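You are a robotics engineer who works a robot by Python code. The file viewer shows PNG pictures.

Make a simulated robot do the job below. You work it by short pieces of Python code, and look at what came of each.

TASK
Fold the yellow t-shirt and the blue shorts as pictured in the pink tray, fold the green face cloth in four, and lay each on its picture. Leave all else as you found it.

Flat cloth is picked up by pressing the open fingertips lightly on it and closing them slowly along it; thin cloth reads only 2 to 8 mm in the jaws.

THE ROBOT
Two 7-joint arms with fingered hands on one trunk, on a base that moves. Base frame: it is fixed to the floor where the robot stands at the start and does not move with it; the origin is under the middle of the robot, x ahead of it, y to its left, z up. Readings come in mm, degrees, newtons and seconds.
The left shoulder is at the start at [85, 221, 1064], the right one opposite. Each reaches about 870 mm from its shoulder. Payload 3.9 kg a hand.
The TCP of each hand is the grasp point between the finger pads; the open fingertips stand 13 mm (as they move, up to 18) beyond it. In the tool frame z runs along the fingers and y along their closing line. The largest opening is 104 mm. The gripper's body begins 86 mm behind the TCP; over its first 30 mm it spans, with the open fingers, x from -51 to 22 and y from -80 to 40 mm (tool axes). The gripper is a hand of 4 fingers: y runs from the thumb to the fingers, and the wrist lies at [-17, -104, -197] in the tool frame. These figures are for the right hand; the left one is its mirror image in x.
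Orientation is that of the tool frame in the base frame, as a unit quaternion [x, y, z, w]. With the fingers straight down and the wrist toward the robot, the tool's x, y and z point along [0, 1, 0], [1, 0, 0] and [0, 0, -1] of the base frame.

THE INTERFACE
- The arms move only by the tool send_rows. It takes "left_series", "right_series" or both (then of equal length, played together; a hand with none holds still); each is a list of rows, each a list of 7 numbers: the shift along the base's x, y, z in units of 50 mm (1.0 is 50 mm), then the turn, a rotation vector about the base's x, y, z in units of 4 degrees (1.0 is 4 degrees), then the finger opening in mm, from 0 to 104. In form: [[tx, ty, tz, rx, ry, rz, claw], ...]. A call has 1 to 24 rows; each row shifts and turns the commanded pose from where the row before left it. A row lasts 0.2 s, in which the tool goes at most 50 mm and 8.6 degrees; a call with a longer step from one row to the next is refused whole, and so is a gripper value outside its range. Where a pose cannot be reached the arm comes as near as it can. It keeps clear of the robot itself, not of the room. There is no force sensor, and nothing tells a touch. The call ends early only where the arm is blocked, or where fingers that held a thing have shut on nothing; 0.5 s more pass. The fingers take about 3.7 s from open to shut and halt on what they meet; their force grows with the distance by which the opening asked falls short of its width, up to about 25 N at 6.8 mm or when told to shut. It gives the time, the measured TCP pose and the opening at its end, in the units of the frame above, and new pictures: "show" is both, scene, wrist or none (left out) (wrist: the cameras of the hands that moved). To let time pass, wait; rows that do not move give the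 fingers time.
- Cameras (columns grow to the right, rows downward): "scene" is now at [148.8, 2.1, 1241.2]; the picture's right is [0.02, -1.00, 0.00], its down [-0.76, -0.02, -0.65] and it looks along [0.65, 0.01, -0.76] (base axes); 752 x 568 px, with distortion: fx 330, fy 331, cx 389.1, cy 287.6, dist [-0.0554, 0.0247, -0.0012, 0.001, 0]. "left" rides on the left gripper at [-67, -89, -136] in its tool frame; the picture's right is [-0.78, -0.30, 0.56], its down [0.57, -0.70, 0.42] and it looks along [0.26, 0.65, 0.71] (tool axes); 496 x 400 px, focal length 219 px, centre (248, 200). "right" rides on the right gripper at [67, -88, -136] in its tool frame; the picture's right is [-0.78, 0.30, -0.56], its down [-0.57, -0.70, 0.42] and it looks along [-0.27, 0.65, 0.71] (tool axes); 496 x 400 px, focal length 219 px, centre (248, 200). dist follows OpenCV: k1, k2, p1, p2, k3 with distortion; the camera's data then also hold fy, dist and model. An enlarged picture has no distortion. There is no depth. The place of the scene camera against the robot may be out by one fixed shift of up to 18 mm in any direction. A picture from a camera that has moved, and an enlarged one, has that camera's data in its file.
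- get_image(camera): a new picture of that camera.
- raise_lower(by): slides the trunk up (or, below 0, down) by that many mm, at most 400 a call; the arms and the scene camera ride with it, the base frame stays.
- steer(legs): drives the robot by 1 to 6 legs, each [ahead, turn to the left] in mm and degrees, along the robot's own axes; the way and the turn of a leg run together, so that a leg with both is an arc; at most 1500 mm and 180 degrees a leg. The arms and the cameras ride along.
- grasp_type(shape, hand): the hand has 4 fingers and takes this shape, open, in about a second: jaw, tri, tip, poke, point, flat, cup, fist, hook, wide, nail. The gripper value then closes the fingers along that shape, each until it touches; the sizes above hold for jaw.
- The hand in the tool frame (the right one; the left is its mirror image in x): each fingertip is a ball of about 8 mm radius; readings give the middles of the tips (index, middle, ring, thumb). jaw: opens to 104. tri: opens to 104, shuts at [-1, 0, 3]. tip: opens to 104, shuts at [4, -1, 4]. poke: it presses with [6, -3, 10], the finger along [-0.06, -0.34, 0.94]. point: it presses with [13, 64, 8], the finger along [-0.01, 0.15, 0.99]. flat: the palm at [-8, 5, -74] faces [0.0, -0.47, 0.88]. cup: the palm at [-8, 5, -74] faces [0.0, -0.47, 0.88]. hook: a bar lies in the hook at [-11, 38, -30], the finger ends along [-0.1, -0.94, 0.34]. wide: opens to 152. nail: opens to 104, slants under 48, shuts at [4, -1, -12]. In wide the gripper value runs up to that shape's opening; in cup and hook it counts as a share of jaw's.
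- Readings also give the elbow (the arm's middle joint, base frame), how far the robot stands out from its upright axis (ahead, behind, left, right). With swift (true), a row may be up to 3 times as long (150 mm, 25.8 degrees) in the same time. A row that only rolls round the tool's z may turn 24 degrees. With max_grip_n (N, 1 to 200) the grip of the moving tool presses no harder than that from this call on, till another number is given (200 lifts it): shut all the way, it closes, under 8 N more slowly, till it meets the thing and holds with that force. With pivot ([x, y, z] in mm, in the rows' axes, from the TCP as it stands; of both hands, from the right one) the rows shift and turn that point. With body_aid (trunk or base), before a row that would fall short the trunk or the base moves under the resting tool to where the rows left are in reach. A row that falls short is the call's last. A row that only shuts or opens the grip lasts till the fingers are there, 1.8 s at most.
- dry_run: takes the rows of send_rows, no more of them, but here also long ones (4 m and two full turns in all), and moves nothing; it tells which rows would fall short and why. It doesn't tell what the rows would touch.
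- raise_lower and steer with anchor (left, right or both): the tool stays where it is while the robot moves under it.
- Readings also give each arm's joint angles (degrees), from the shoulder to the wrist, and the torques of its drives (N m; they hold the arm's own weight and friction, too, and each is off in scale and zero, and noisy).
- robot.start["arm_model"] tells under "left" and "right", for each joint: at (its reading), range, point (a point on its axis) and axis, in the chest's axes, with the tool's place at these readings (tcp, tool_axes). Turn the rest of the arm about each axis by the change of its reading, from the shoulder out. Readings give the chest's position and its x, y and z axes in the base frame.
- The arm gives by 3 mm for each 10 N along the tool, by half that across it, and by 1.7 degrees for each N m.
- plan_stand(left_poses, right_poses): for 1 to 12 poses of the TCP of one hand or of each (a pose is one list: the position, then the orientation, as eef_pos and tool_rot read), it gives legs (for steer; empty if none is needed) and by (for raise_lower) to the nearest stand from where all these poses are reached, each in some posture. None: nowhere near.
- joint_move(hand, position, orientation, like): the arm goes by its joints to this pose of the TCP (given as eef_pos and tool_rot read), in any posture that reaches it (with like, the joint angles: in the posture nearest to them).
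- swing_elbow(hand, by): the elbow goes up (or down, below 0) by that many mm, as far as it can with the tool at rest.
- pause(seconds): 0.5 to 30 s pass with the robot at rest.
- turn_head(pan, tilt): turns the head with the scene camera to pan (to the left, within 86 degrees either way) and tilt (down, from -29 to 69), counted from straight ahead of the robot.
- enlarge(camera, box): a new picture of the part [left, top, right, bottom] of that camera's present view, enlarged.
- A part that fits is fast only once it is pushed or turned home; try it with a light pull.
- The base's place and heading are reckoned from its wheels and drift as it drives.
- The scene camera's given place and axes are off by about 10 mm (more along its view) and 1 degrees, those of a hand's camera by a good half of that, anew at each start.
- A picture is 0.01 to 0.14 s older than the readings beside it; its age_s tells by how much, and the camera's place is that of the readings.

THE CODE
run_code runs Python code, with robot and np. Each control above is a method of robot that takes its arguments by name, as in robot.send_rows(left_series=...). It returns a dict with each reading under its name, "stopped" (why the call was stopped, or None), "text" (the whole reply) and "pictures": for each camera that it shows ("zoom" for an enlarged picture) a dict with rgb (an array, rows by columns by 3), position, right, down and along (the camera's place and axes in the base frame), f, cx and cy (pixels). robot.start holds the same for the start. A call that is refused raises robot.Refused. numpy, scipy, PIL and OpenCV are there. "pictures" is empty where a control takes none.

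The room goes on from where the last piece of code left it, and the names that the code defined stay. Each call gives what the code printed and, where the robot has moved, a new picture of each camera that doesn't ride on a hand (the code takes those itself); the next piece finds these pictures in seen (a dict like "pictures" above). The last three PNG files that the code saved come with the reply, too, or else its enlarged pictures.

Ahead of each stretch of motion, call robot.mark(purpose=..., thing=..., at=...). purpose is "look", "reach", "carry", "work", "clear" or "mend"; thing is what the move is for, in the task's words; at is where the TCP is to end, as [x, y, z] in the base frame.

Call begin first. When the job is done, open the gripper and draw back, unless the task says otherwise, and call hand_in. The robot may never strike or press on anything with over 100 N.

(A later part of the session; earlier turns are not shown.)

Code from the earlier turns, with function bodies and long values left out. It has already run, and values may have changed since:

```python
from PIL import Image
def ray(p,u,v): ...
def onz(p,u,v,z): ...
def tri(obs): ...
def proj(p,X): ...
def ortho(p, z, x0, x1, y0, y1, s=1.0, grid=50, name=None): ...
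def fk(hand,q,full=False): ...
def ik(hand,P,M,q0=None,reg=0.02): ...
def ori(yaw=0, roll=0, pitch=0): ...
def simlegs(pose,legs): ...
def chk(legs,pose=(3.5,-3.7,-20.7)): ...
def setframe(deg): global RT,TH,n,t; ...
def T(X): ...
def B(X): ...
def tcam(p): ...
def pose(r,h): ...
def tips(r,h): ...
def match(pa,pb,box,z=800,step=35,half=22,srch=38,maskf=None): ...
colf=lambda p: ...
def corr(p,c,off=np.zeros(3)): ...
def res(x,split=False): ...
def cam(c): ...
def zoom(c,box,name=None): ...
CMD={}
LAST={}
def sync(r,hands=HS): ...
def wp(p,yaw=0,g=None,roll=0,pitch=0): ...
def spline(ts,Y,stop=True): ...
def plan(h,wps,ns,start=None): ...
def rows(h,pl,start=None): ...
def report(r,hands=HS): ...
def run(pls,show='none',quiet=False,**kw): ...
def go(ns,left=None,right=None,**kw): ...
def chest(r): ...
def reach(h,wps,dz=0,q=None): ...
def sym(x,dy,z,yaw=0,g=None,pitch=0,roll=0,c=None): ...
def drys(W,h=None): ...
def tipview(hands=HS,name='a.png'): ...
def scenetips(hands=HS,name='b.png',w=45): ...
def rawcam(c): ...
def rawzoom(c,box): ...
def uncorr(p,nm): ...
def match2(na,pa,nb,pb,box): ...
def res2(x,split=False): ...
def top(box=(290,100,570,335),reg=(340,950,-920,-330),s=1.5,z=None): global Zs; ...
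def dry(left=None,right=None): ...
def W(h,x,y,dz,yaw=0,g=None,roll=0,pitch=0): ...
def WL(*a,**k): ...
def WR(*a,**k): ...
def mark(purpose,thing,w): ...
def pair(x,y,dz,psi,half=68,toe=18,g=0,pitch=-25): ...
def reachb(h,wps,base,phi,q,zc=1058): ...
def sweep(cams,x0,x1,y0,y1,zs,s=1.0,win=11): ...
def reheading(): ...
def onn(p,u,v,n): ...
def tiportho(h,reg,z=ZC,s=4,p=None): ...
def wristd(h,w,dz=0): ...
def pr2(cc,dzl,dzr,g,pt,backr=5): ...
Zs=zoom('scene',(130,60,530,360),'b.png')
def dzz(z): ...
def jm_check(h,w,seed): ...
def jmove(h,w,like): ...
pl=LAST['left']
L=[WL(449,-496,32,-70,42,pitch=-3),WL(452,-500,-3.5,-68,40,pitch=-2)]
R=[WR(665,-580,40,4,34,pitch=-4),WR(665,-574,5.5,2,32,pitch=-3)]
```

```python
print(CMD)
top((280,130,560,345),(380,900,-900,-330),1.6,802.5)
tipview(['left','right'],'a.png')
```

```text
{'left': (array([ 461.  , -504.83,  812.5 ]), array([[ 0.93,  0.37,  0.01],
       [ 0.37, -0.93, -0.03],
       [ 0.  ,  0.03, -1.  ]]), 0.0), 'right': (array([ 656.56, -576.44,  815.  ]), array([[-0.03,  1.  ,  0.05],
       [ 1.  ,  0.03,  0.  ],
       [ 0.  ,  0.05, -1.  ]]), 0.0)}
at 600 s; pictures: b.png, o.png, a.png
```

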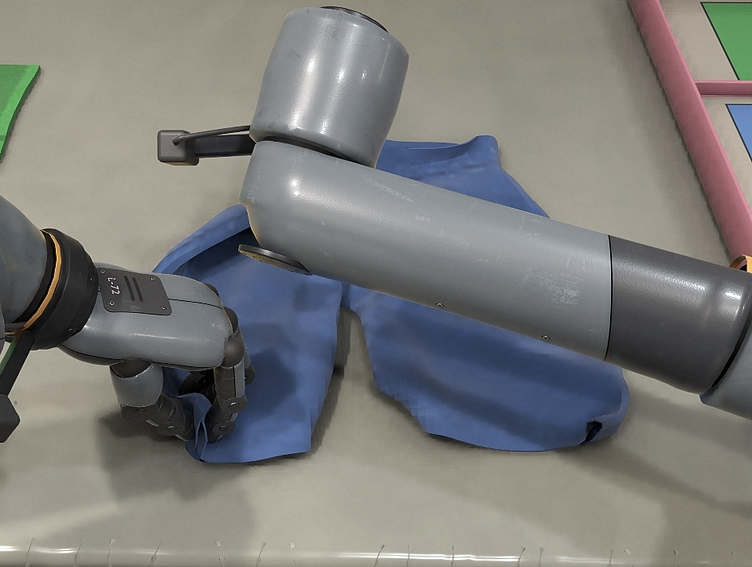

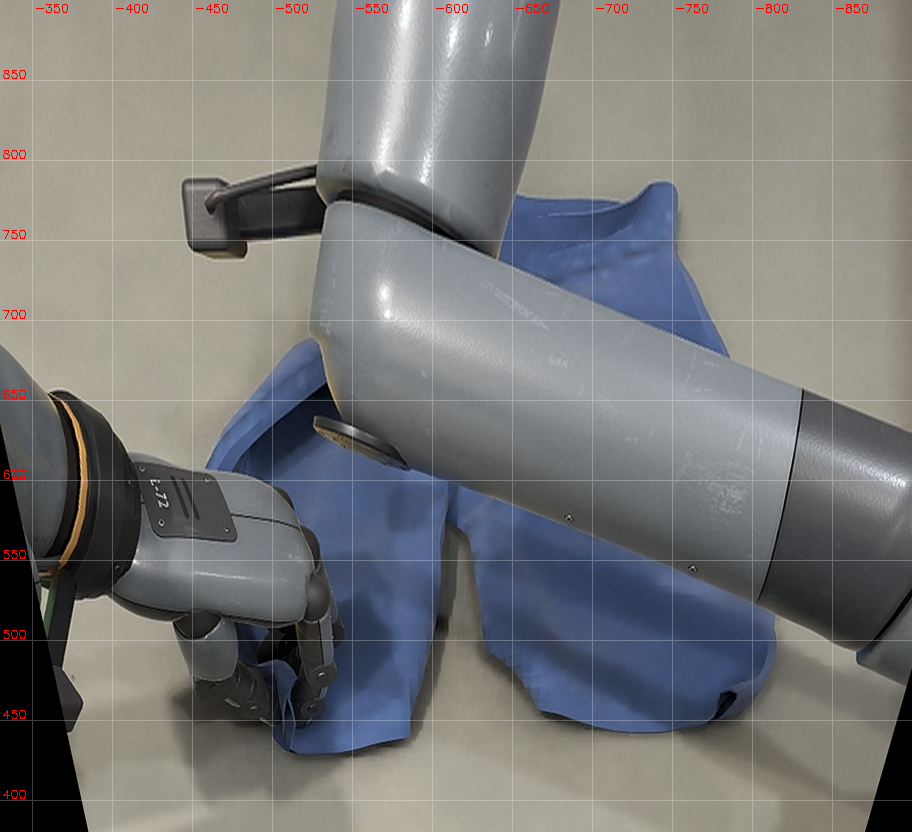

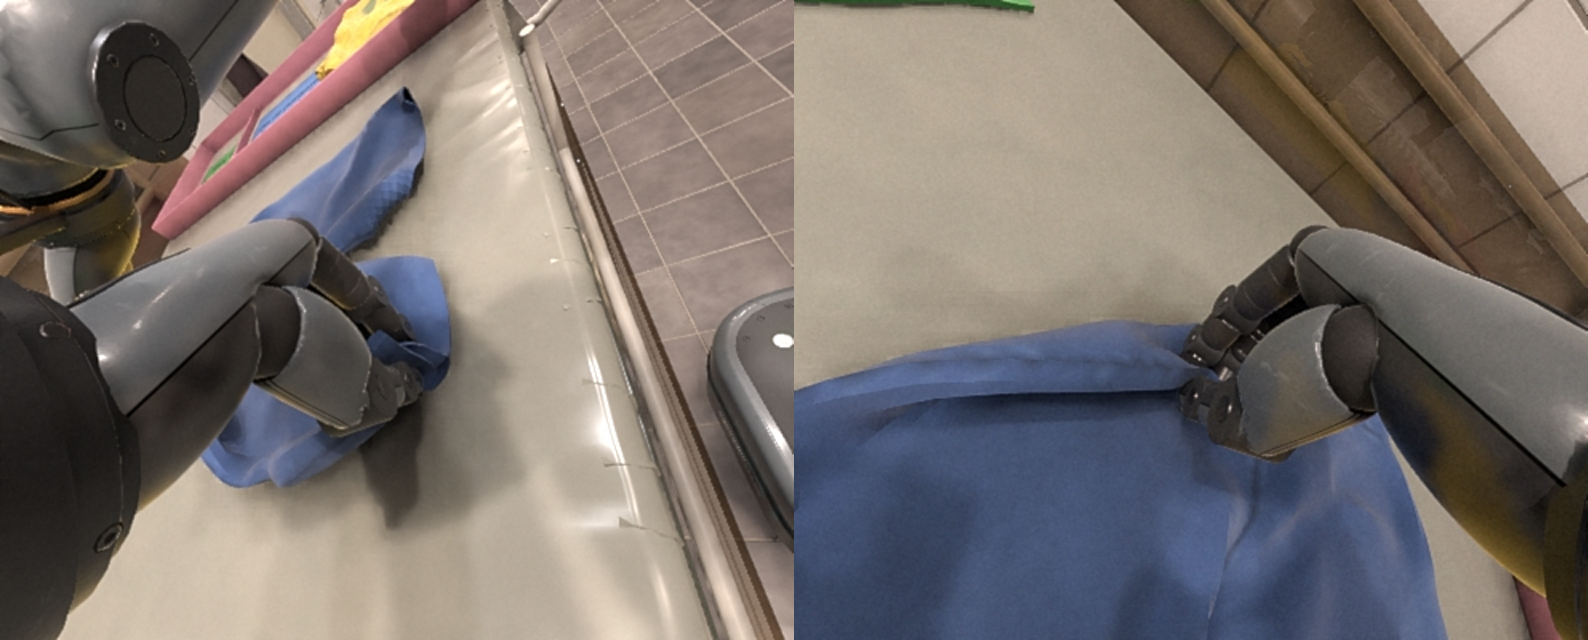

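```python
L=[WL(455,-520,45,-70,0),WL(460,-570,95,-76,0),WL(464,-640,120,-84,0),WL(472,-725,85,-92,0),WL(478,-788,18,-97,0)]
R=[WR(664,-584,30,10,0),WR(682,-612,55,28,0),WR(702,-650,66,46,0),WR(727,-692,50,64,0,roll=-5),WR(747,-724,15,80,0,roll=-10)]
dry(L,R)
reach('left',L);reach('right',R)
```

```text
every row is in reach
left [ 462. -520.  861.] q [ 68.  77. -74. 134.  84. -42.   1.] err 0 0.0 elbow [ 246. -130. 1123.]
left [ 467. -570.  911.] q [ 75.  69. -70. 130.  93. -49.  -1.] err 0 0.0 elbow [ 284. -159. 1132.]
left [ 471. -640.  936.] q [ 81.  55. -69. 121.  97. -53.  -4.] err 0 0.0 elbow [ 331. -213. 1133.]
left [ 479. -725.  901.] q [ 83.  37. -72. 106.  96. -53. -11.] err 0 0.0 elbow [ 370. -293. 1110.]
left [ 485. -788.  834.] q [ 81.  22. -76.  90.  94. -50. -20.] err 0 0.0 elbow [ 379. -363. 1073.]
right [ 667. -586.  841.] q [ 59.  33. -60.  92.  36. -73.  59.] err 0 0.0 elbow [ 354. -897.  995.]
right [ 685. -614.  866.] q [ 60.  39. -55.  91.  51. -65.  34.] err 0 0.0 elbow [ 352. -923. 1014.]
right [ 705. -652.  877.] q [ 61.  40. -49.  83.  69. -63.   2.] err 0 0.0 elbow [ 352. -931. 1025.]
right [ 730. -694.  861.] q [ 63.  38. -45.  70.  81. -65. -31.] err 0 0.0 elbow [ 358. -921. 1028.]
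right [ 750. -726.  826.] q [ 65.  33. -42.  52.  88. -68. -63.] err 0 0.0 elbow [ 368. -894. 1029.]
at 600 s; pictures: scene
```

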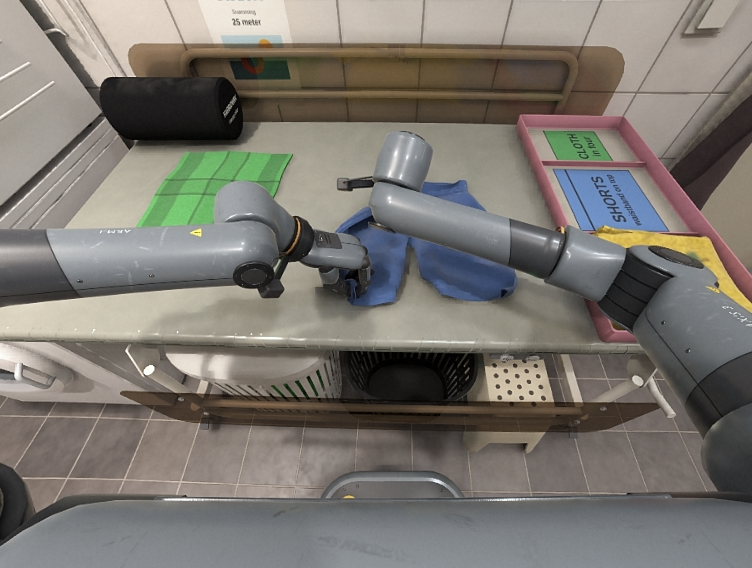

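```python
mark('work','blue shorts',L[-1])
r=go([4,4],L[:2],R[:2])
top((280,130,560,345),(380,900,-900,-330),1.6,802.5)
tipview(['left','right'],'a.png')
```

```text
left P [ 467.2 -570.1  910.8] err [ 0.2 -0.3 -0.2] rot [-0.1  0.1 -0.1] gap 2.8 tipz [906.9 906.8 911.1 909.8]
   tips [[-6.6, 9.1, 3.9], [11.4, 7.0, 4.0], [30.3, 3.3, -0.4], [0.5, -4.8, 1.0]] q [75.9, 68.8, -70.3, 129.6, 93.4, -48.3, -1.0] tq [13.56, 6.01, 6.42, -0.19, -0.95, 0.62, -0.06] elbow [ 285. -159. 1134.]
right P [ 685.9 -614.6  865.9] err [ 1.3 -0.1 -0.1] rot [0.9 0.2 0.5] gap 3.2 tipz [861.3 862.7 865.5 865.1]
   tips [[6.7, 8.5, 4.7], [-10.8, 8.8, 3.1], [-30.2, 4.1, 0.0], [-0.6, -3.5, 0.8]] q [61.1, 39.6, -56.1, 90.7, 52.3, -63.3, 34.2] tq [16.46, 6.44, 8.89, 3.38, -1.31, 0.4, 0.17] elbow [ 353. -926. 1018.]
at 603 s; pictures: scene, b.png, o.png, a.png
```

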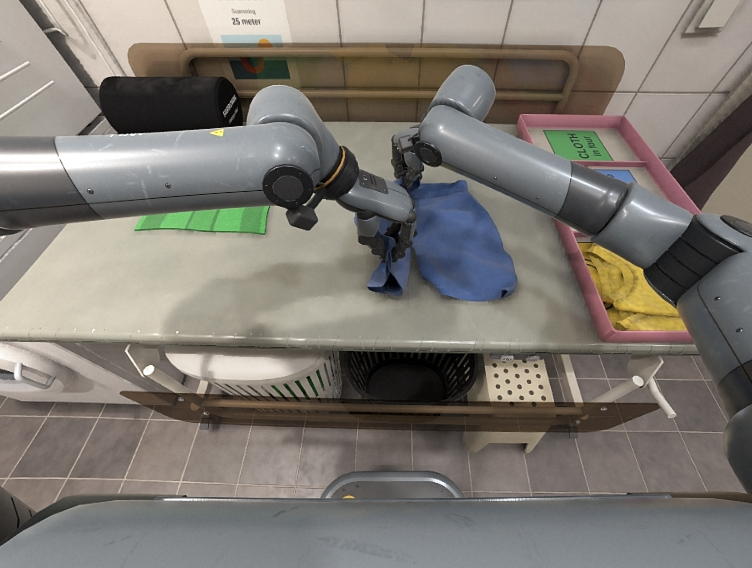

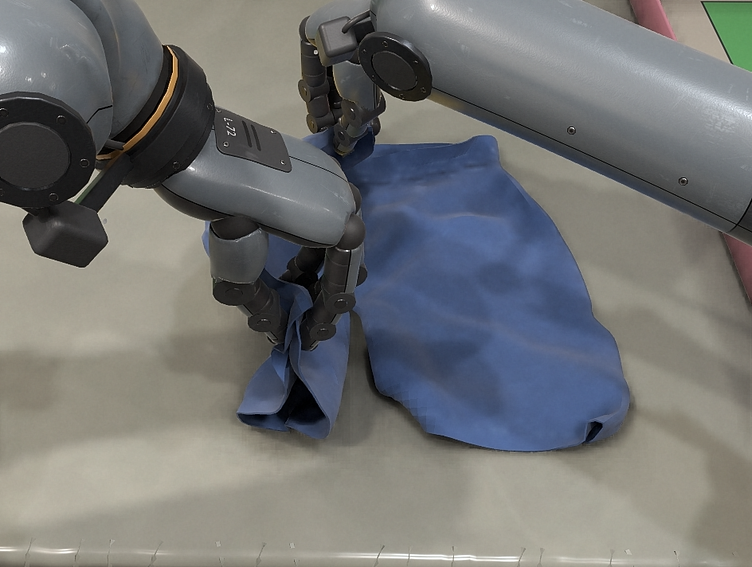

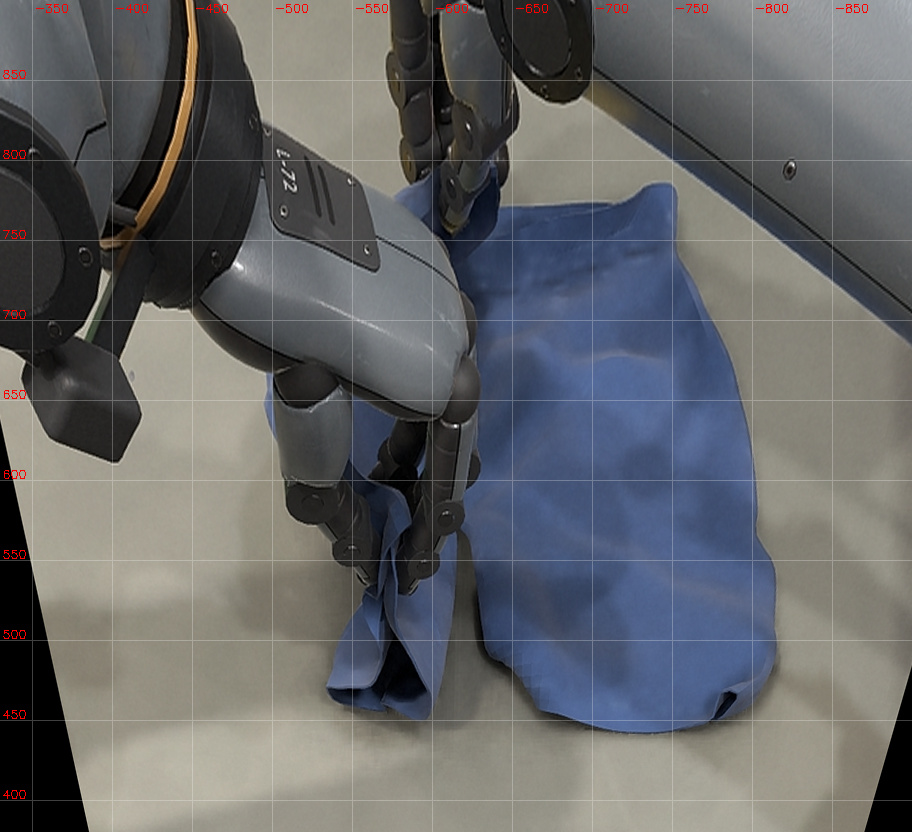

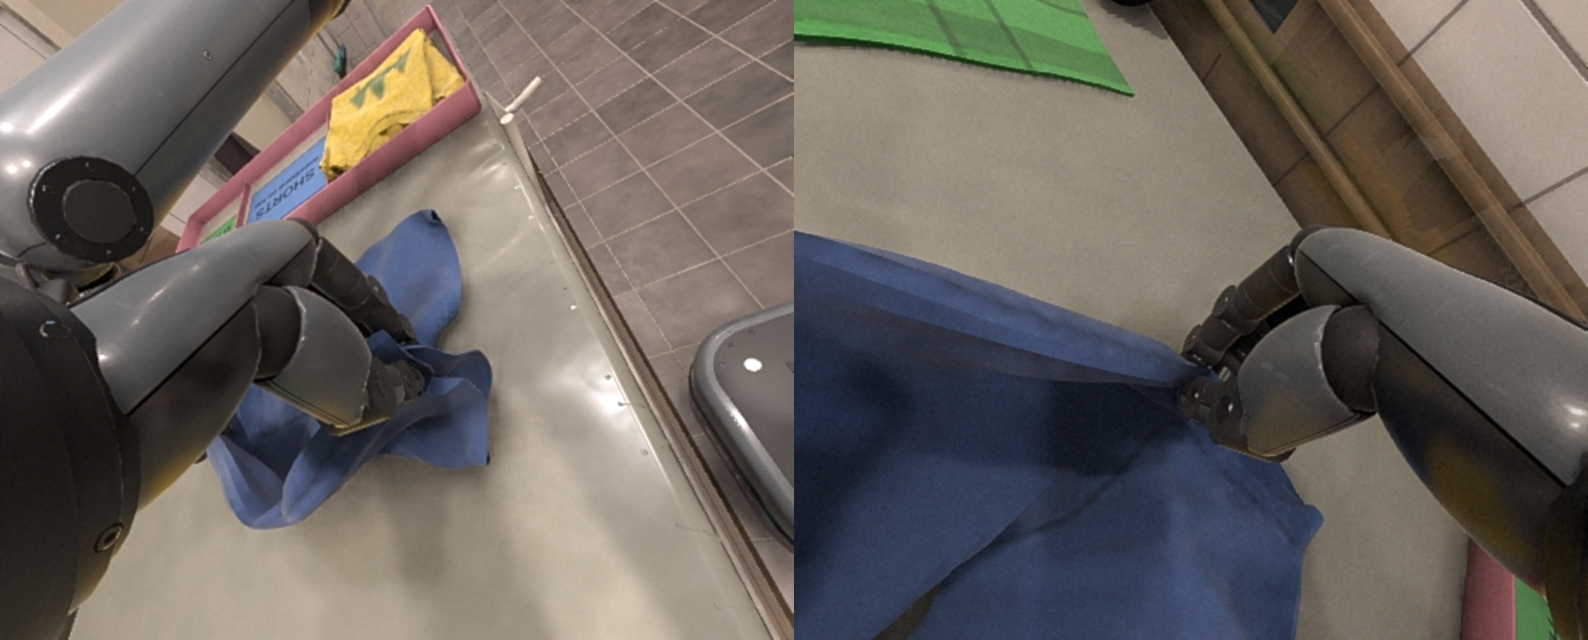

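```python
r=go([4,4],L[2:4],R[2:4])
top((280,130,560,345),(380,900,-900,-330),1.6,802.5)
tipview(['left','right'],'a.png')
```

```text
left P [ 479.1 -725.1  901.1] err [ 0.1 -0.2  0.1] rot [-0.2  0.3 -0.2] gap 2.8 tipz [897.3 897.1 901.4 900.1]
   tips [[-6.6, 9.1, 3.9], [11.4, 7.0, 4.0], [30.3, 3.3, -0.4], [0.5, -4.8, 1.0]] q [83.7, 37.3, -73.2, 105.7, 96.9, -51.9, -11.3] tq [16.34, 4.5, 7.14, 0.19, -0.98, 0.69, -0.03] elbow [ 370. -293. 1114.]
right P [ 730.1 -693.8  860.5] err [ 0.6  0.6 -0.5] rot [0.6 0.9 0.3] gap 3.1 tipz [857.  858.2 862.6 859.7]
   tips [[6.9, 7.6, 3.1], [-10.8, 8.8, 3.1], [-30.2, 4.1, 0.0], [-0.6, -3.5, 0.8]] q [64.7, 39.7, -48.7, 68.4, 85.4, -63.3, -31.8] tq [18.7, 7.82, 7.59, 3.79, -0.64, 0.49, 0.19] elbow [ 361. -922. 1039.]
at 605 s; pictures: scene, b.png, o.png, a.png
```

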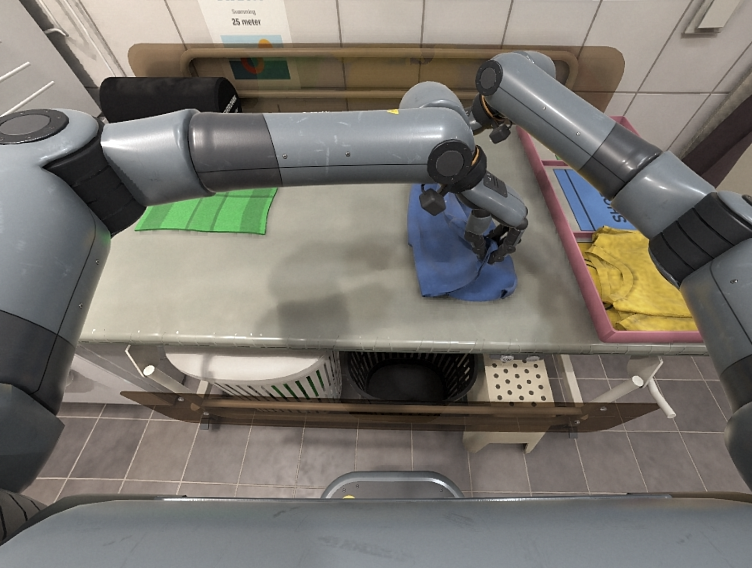

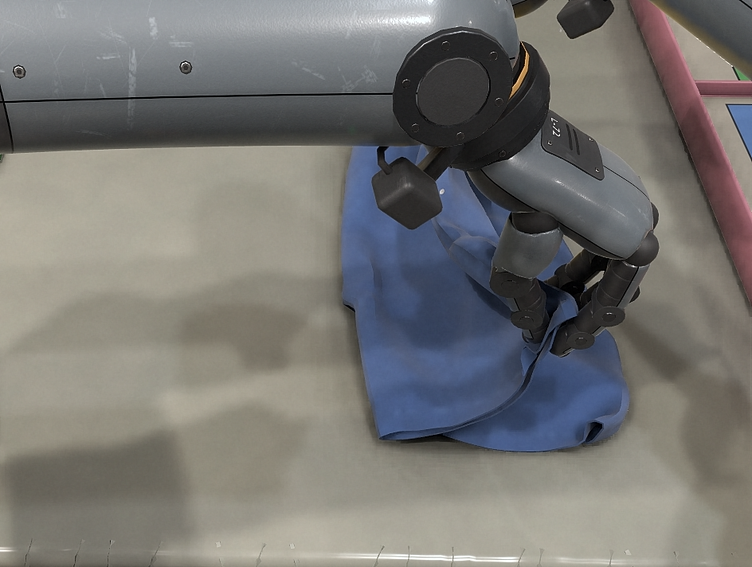

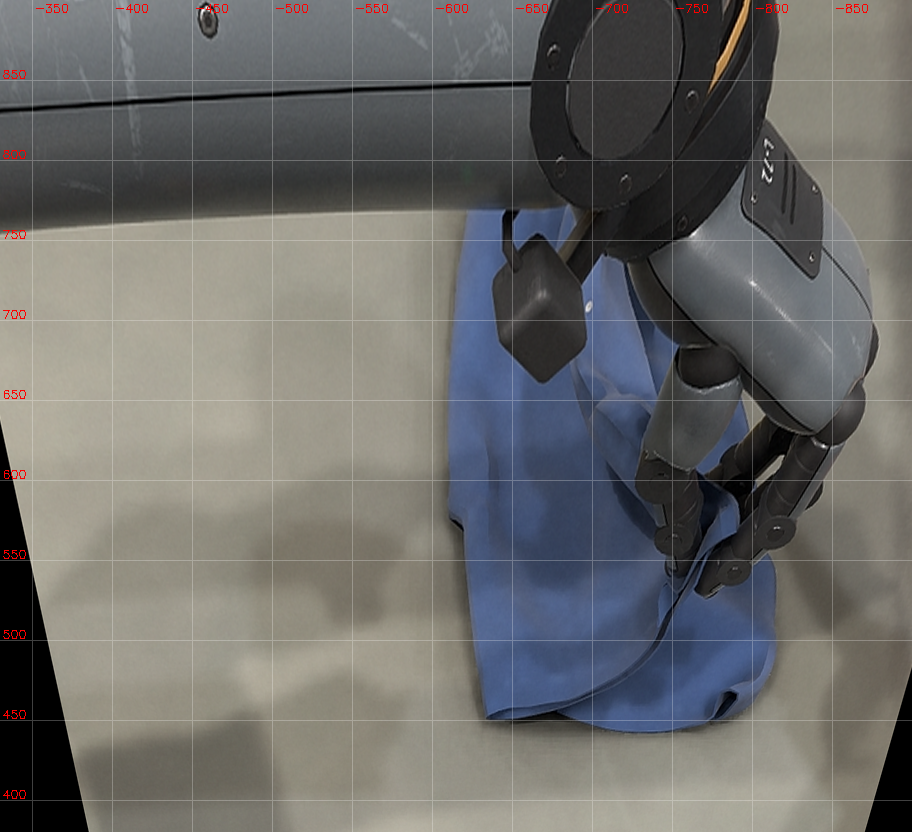

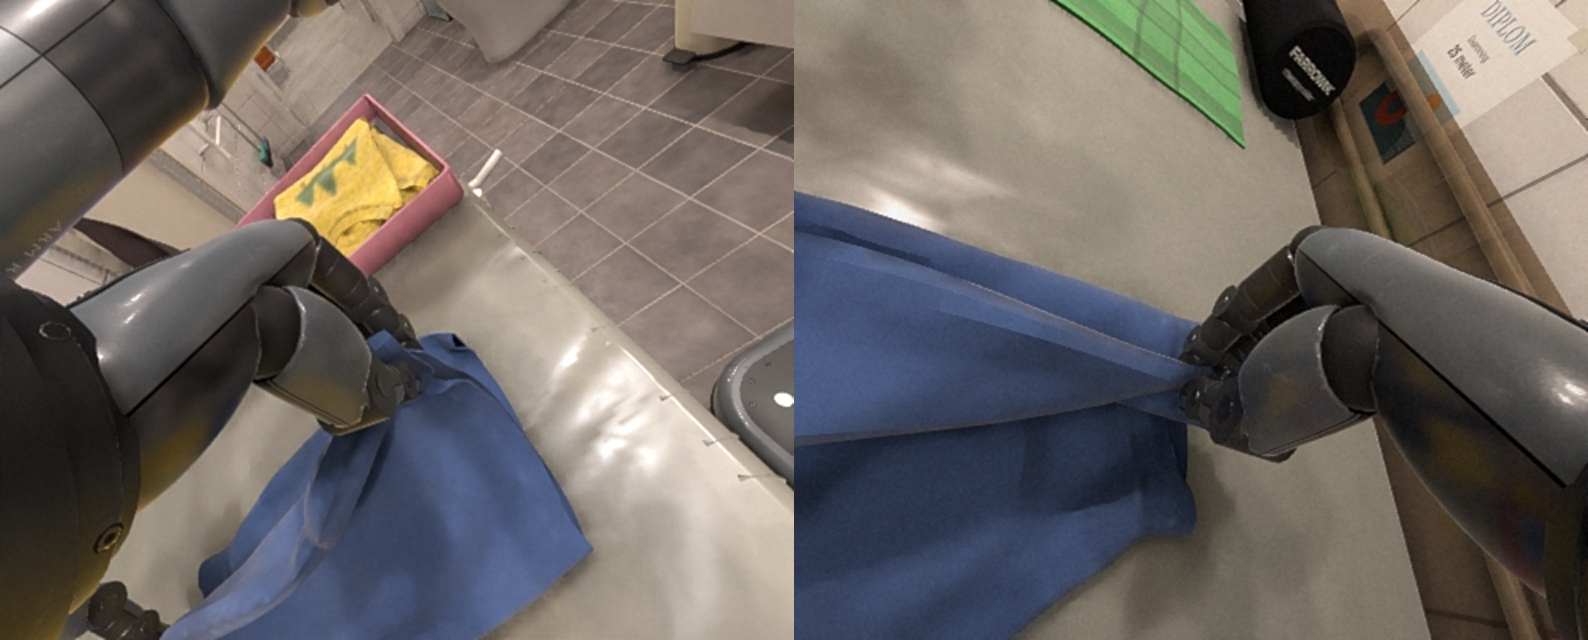

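```python
a=tiportho('right',(560,860,-830,-530),z=806,s=2.5)
b=tiportho('left',(400,700,-860,-560),z=806,s=2.5)
Image.fromarray(np.hstack([b,a])).save('o.png')
z1=zoom('right',(150,130,400,330),'b.png')
z2=zoom('left',(150,150,400,350),'a.png')
```

```text
at 605 s; pictures: o.png, b.png, a.png
```

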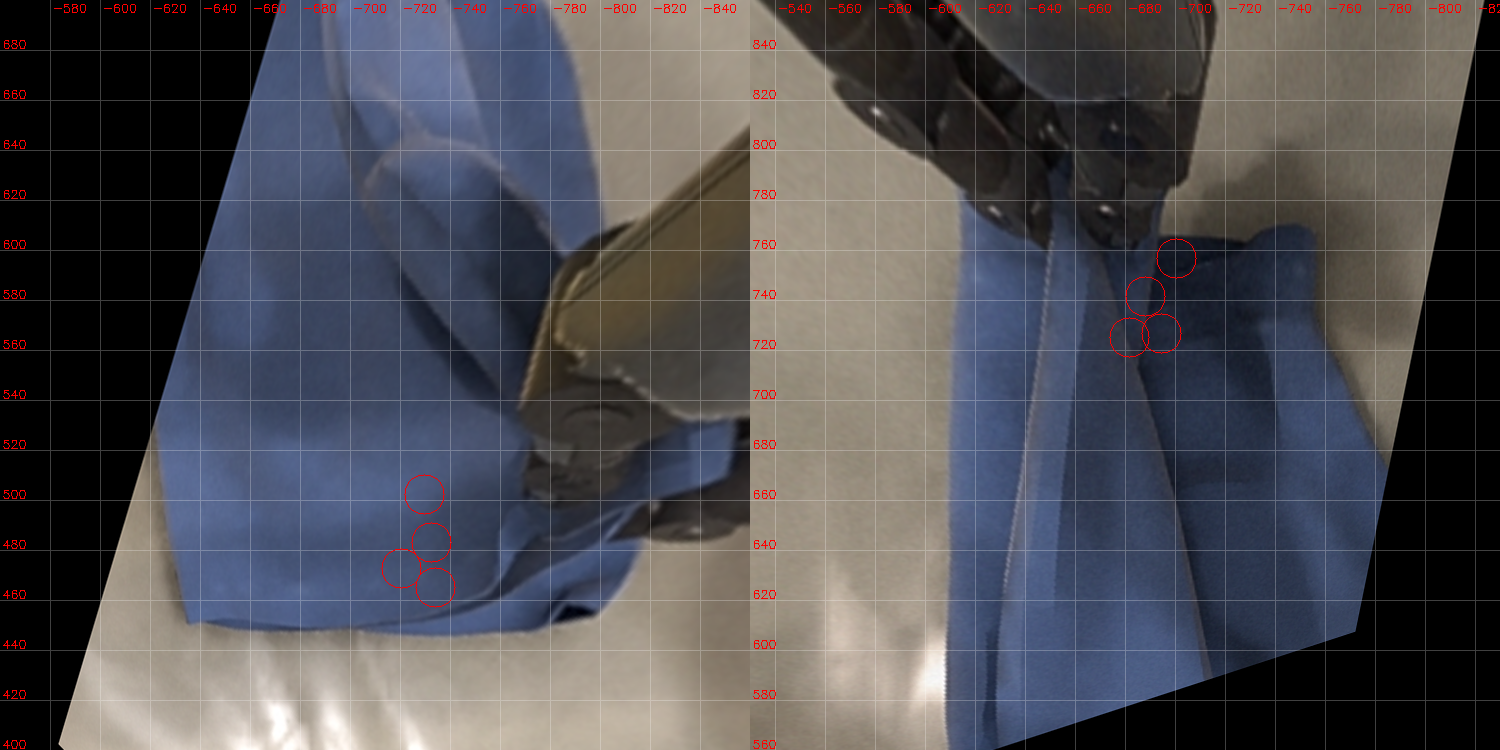

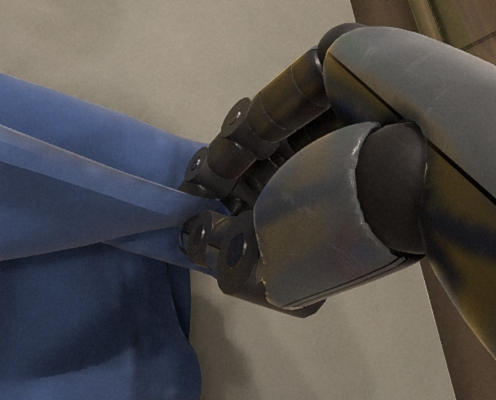

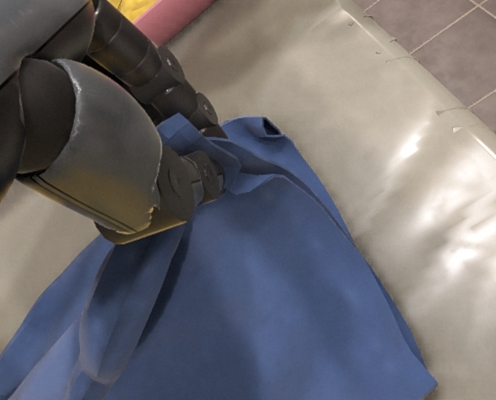

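```python
L2=[WL(469,-760,55,-95,0),WL(468,-780,24,-97,0)]
R2=[WR(742,-715,38,73,0,roll=-8),WR(752,-730,20,80,0,roll=-10)]
if dry(L2,R2):
    mark('work','blue shorts',L2[-1])
    r=go([3,3],L2,R2)
top((280,130,560,345),(380,900,-900,-330),1.6,802.5)
tipview(['left','right'],'a.png')
a=tiportho('right',(560,860,-860,-560),z=806,s=2.5)
b=tiportho('left',(400,700,-880,-580),z=806,s=2.5)
Image.fromarray(np.hstack([b,a])).save('o.png')
```

```text
every row is in reach
left P [ 478.6 -779.2  839.8] err [ 3.6  0.6 -0.2] rot [-0.2 -0.1 -0.1] gap 2.7 tipz [836.  835.8 840.3 839.6]
   tips [[-7.1, 7.3, 3.8], [11.4, 7.0, 4.0], [30.3, 3.3, -0.4], [0.0, -3.9, 0.2]] q [81.0, 24.3, -76.7, 93.8, 93.9, -49.5, -17.9] tq [15.86, -0.24, 7.0, 3.16, 0.97, 0.74, 0.17] elbow [ 380. -351. 1078.]
right P [ 754.3 -732.6  830.5] err [-0.3 -0.2 -0.5] rot [0.4 1.2 0.5] gap 2.9 tipz [826.4 829.1 835.1 829.8]
   tips [[6.9, 7.6, 3.1], [-10.8, 8.8, 3.1], [-30.2, 4.1, 0.0], [-0.6, -3.5, 0.8]] q [68.2, 32.8, -45.2, 46.4, 93.2, -69.1, -66.0] tq [20.81, 8.31, 6.64, 4.78, -0.48, 1.67, -0.07] elbow [ 374. -886. 1044.]
at 607 s; pictures: scene, b.png, a.png, o.png
```

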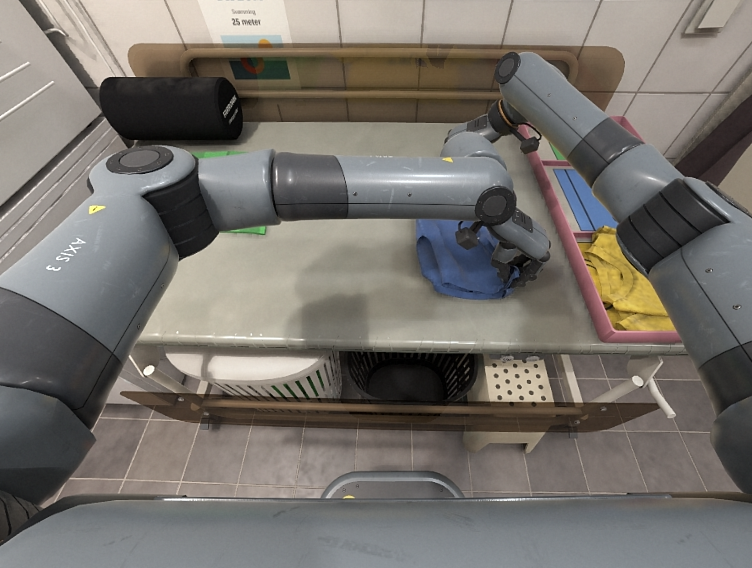

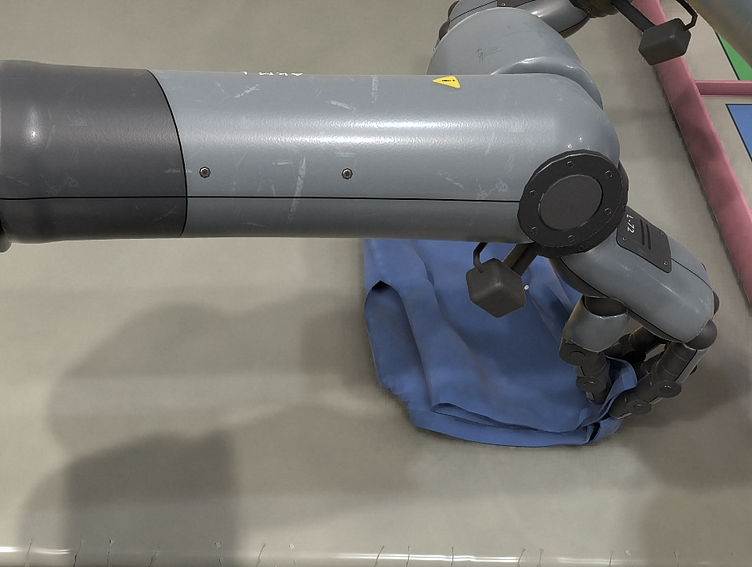

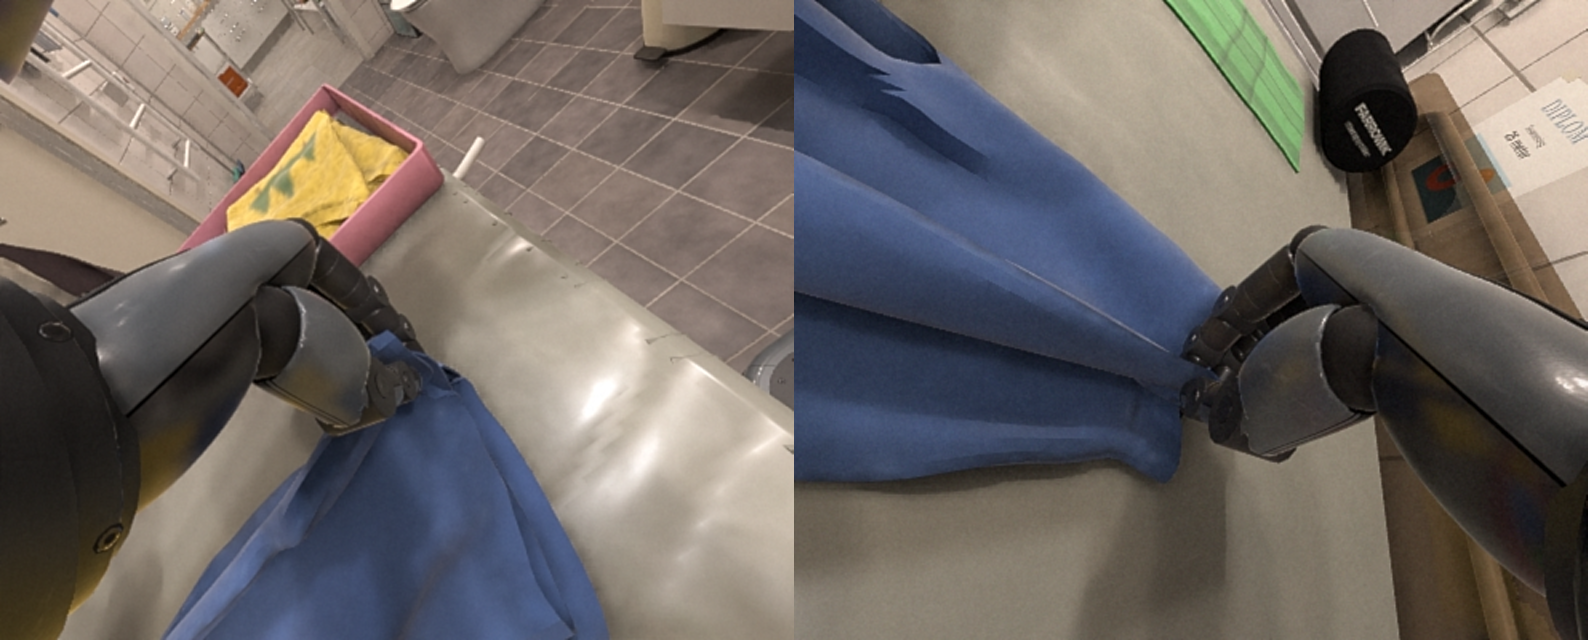

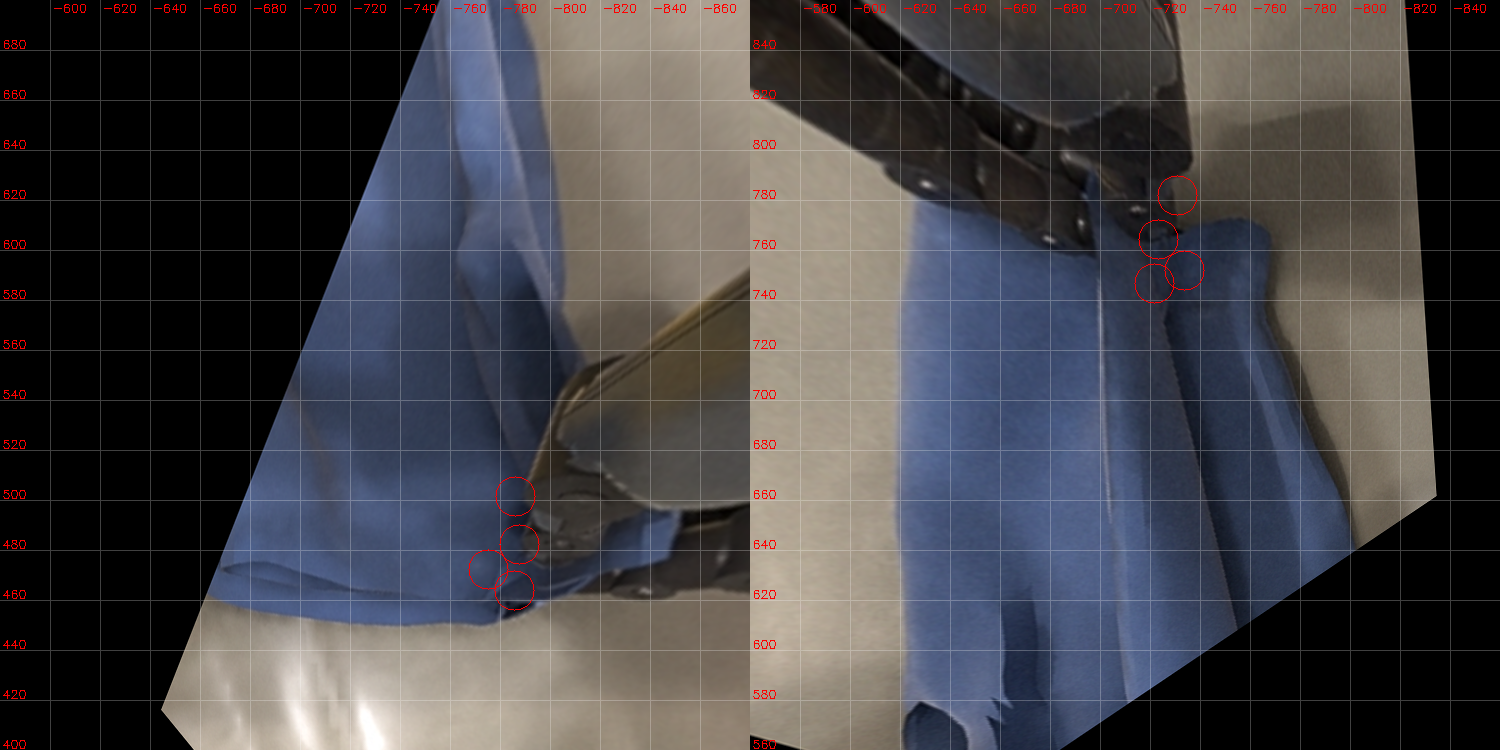

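```python
L3=[WL(474,-777,13,-97,0),WL(476,-790,14,-97,26),WL(476,-812,24,-97,30),WL(470,-815,70,-90,40)]
R3=[WR(748,-740,11,80,0,roll=-10),WR(747,-752,12,80,22,roll=-10),WR(746,-776,22,80,28,roll=-10),WR(738,-780,70,76,40,roll=-10)]
if dry(L3,R3):
    mark('work','blue shorts',L3[0])
    r=go([2],L3[:1],R3[:1],quiet=True)
    mark('clear','blue shorts',L3[-1])
    r=go([4,3,3],L3[1:],R3[1:])
top((280,130,560,345),(380,900,-900,-330),1.6,802.5)
tipview(['left','right'],'a.png')
a=tiportho('right',(560,860,-860,-560),z=806,s=2.5)
b=tiportho('left',(400,700,-880,-580),z=806,s=2.5)
Image.fromarray(np.hstack([b,a])).save('o.png')
```

```text
every row is in reach
left P [ 476.6 -815.7  886.4] err [-0.4 -0.9  0.4] rot [-0.3  0.2 -0.2] gap 38.2 tipz [882.8 881.8 886.1 883.9]
   tips [[-10.1, 27.2, 3.8], [11.1, 28.1, 4.7], [31.3, 27.3, 0.4], [-0.5, -29.4, 2.3]] q [87.1, 21.0, -75.8, 92.4, 91.3, -49.7, -4.7] tq [16.64, 5.46, 7.15, 0.22, -1.06, 0.75, -0.06] elbow [ 383. -376. 1105.]
right P [ 742.  -782.9  882.1] err [ 1.4 -0.4  1.1] rot [0.3 0.8 0.7] gap 38.9 tipz [877.2 880.2 886.6 878.6]
   tips [[8.8, 27.3, 3.6], [-10.9, 28.4, 3.8], [-32.2, 28.1, 0.7], [0.7, -27.9, 3.4]] q [66.0, 44.4, -44.0, 59.9, 94.9, -71.2, -58.2] tq [18.67, 8.29, 6.96, 3.37, -0.15, 0.31, 0.11] elbow [ 356. -941. 1056.]
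at 611 s; pictures: scene, b.png, a.png, o.png
```

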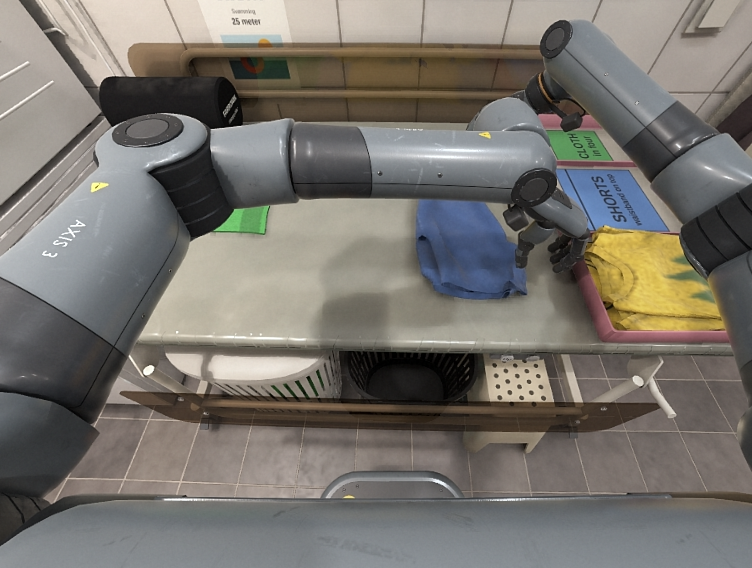

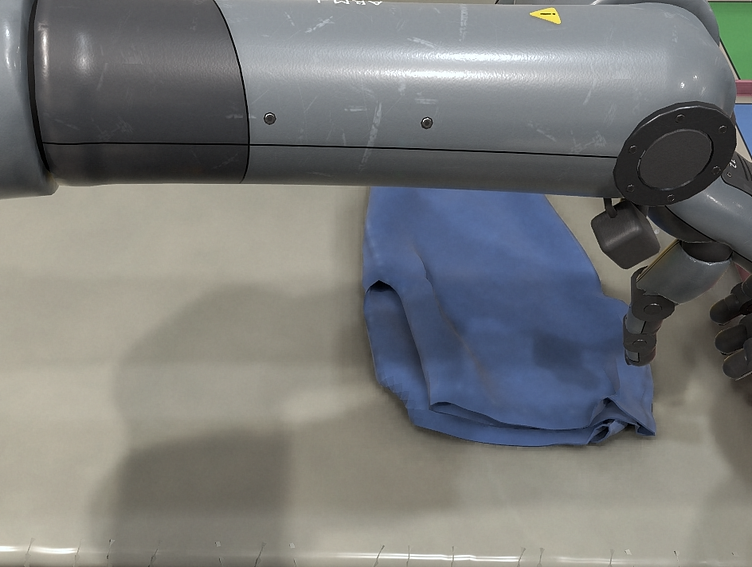

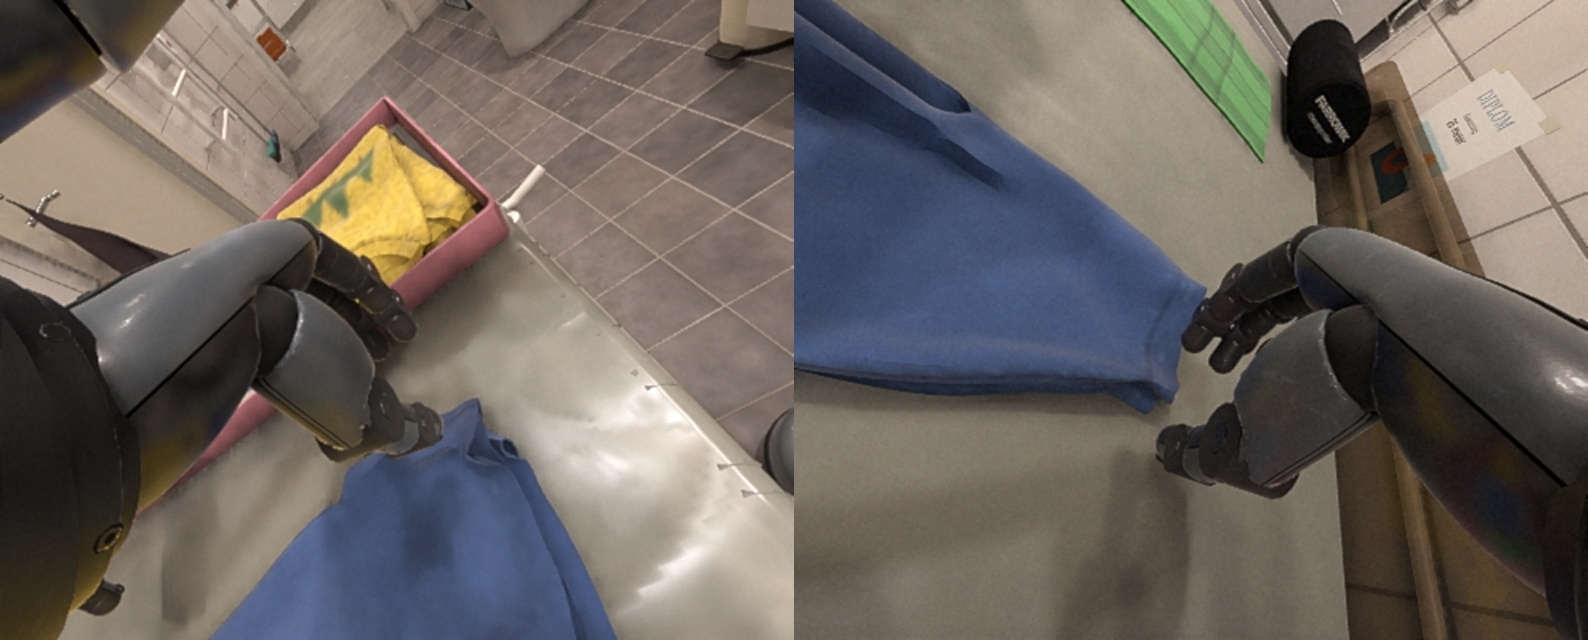

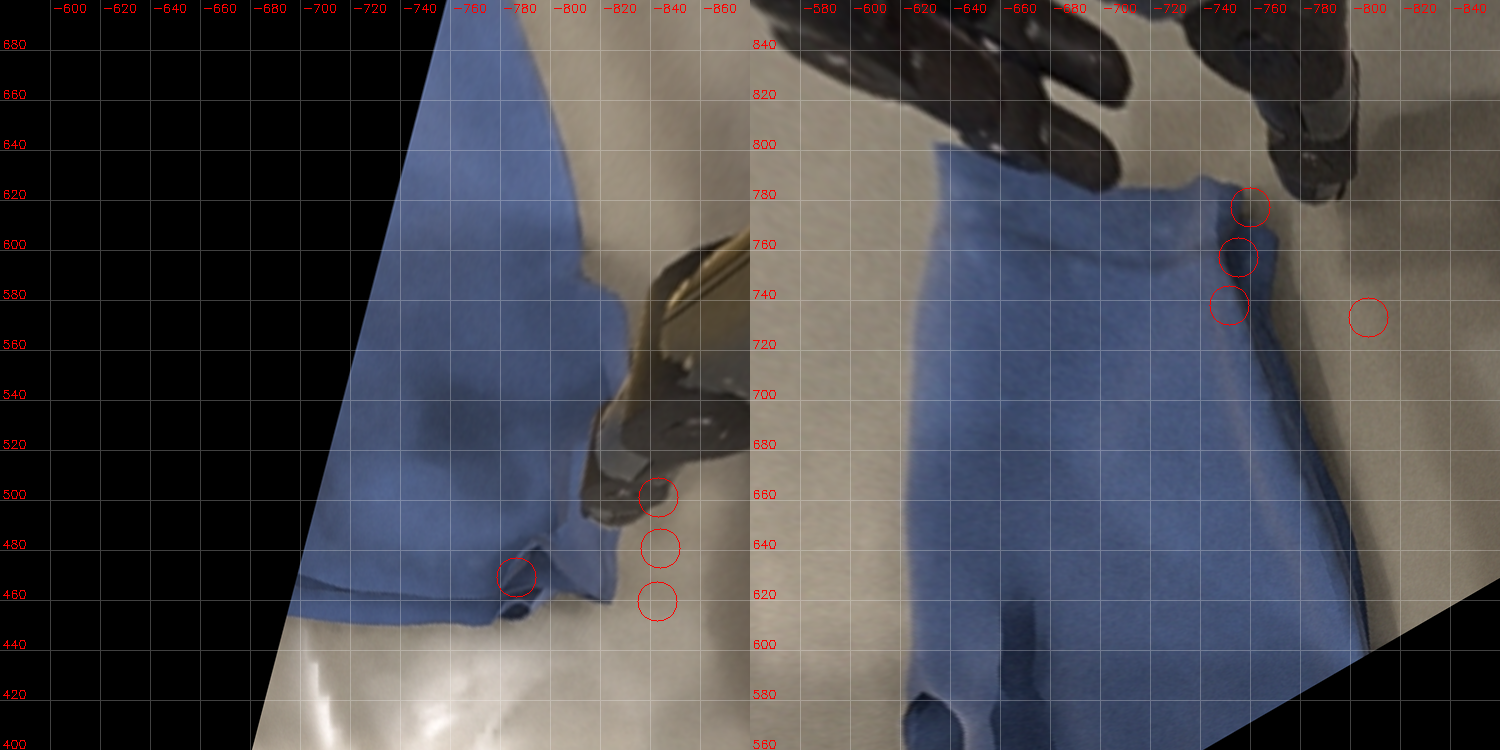

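```python
def pr(x,y,dz,half=52,toe=26,g=0,pitch=0,roll=6,psi=0):
    a=np.radians(psi);o=half*np.array([-np.sin(a),np.cos(a)])
    return WL(x+o[0],y+o[1],dz,psi-toe,g,pitch=pitch,roll=-roll),WR(x-o[0],y-o[1],dz,psi+toe,g,pitch=pitch,roll=roll)
l,r_=pr(462,-738,45,g=44)
print(l[1].round(2),r_[1].round(2))
L=[WL(468,-740,85,-62,44),l];R=[WR(620,-800,95,52,44),r_]
dry(L,R)
reach('left',L);reach('right',R)
l2,r2=pr(462,-738,0,g=44);l3,r3=pr(600,-735,125,pitch=-10);l4,r4=pr(742,-730,25,pitch=-15)
dry(L+[l2,l3,l4],R+[r_,r3,r4])
reach('left',L+[l2,l3,l4]);reach('right',R+[r2,r3,r4])
```

```text
[[ 0.44  0.9  -0.05]
 [ 0.89 -0.44 -0.09]
 [-0.1   0.   -0.99]] [[-0.44  0.9  -0.05]
 [ 0.89  0.44  0.09]
 [ 0.1   0.   -0.99]]
every row is in reach
left [ 475. -740.  901.] q [ 80.  36. -74. 115.  63. -57.  38.] err 0 0.0 elbow [ 370. -295. 1090.]
left [ 469. -686.  861.] q [ 67.  39. -75. 125.  39. -73.  78.] err 0 0.0 elbow [ 347. -259. 1034.]
right [ 623. -802.  906.] q [ 47.  69. -38. 105.  89. -63. -11.] err 0 0.0 elbow [  259. -1052.  1057.]
right [ 465. -792.  856.] q [ -1.  68.  -9. 142.  56. -65.  30.] err 0 0.0 elbow [  114. -1083.   984.]
every row is in reach
left [ 475. -740.  901.] q [ 80.  36. -74. 115.  63. -57.  38.] err 0 0.0 elbow [ 370. -295. 1090.]
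left [ 469. -686.  861.] q [ 67.  39. -75. 125.  39. -73.  78.] err 0 0.0 elbow [ 347. -259. 1034.]
left [ 469. -686.  816.] q [ 63.  38. -80. 122.  32. -69.  78.] err 0 0.0 elbow [ 341. -260. 1013.]
left [ 607. -683.  941.] q [ 74.  39. -69. 106.  44. -61.  66.] err 0 0.0 elbow [ 361. -271. 1073.]
left [ 749. -678.  841.] q [ 73.  23. -75.  66.  43. -36.  53.] err 0 0.0 elbow [ 370. -344. 1033.]
right [ 623. -802.  906.] q [ 47.  69. -38. 105.  89. -63. -11.] err 0 0.0 elbow [  259. -1052.  1057.]
right [ 465. -792.  856.] q [ -1.  68.  -9. 142.  56. -65.  30.] err 0 0.0 elbow [  114. -1083.   984.]
right [ 465. -792.  811.] q [ -3.  66. -15. 139.  49. -61.  29.] err 0 0.0 elbow [  104. -1077.   967.]
right [ 603. -789.  936.] q [ 25.  60. -16. 121.  60. -66.  24.] err 0 0.0 elbow [  215. -1051.   979.]
right [ 745. -784.  836.] q [ 39.  43. -29.  84.  56. -49.   6.] err 0 0.0 elbow [ 287. -975.  950.]
at 611 s; pictures: scene
```

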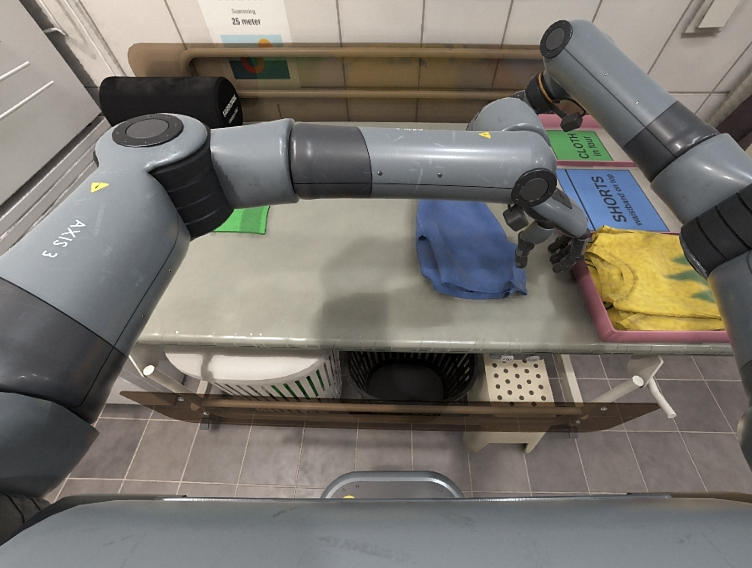

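```python
mark('reach','blue shorts',l)
r=go([6,7],L,R)
top((280,130,560,345),(380,900,-900,-330),1.6,802.5)
tipview(['left','right'],'a.png')
a=tiportho('right',(400,640,-860,-620),z=806,s=3)
b=tiportho('left',(400,640,-860,-620),z=806,s=3)
Image.fromarray(np.hstack([b,a])).save('o.png')
```

```text
left P [ 468.  -686.2  861.4] err [-1.  -0.4  0.4] rot [-0.3  0.  -0.2] gap 41.9 tipz [858.8 856.3 858.1 858.4]
   tips [[-9.7, 28.9, 3.7], [11.8, 29.5, 3.9], [31.8, 29.8, -0.1], [-0.1, -29.5, 3.0]] q [77.0, 42.9, -84.0, 125.4, 41.4, -65.7, 84.4] tq [14.75, 4.5, 6.42, 1.3, -1.82, 0.12, -0.04] elbow [ 356. -257. 1084.]
right P [ 465.4 -791.9  856.3] err [0.8 0.5 0.3] rot [1.  0.2 0.8] gap 43.3 tipz [853.3 850.3 851.  853.1]
   tips [[8.4, 28.4, 4.2], [-10.6, 29.6, 4.9], [-31.5, 29.8, 1.6], [-0.5, -29.7, 3.0]] q [18.6, 100.4, -35.3, 143.1, 61.8, -36.9, 44.6] tq [7.93, 9.96, 7.07, -0.11, -0.97, 0.37, 0.12] elbow [  135. -1100.  1142.]
at 614 s; pictures: scene, b.png, a.png, o.png
```

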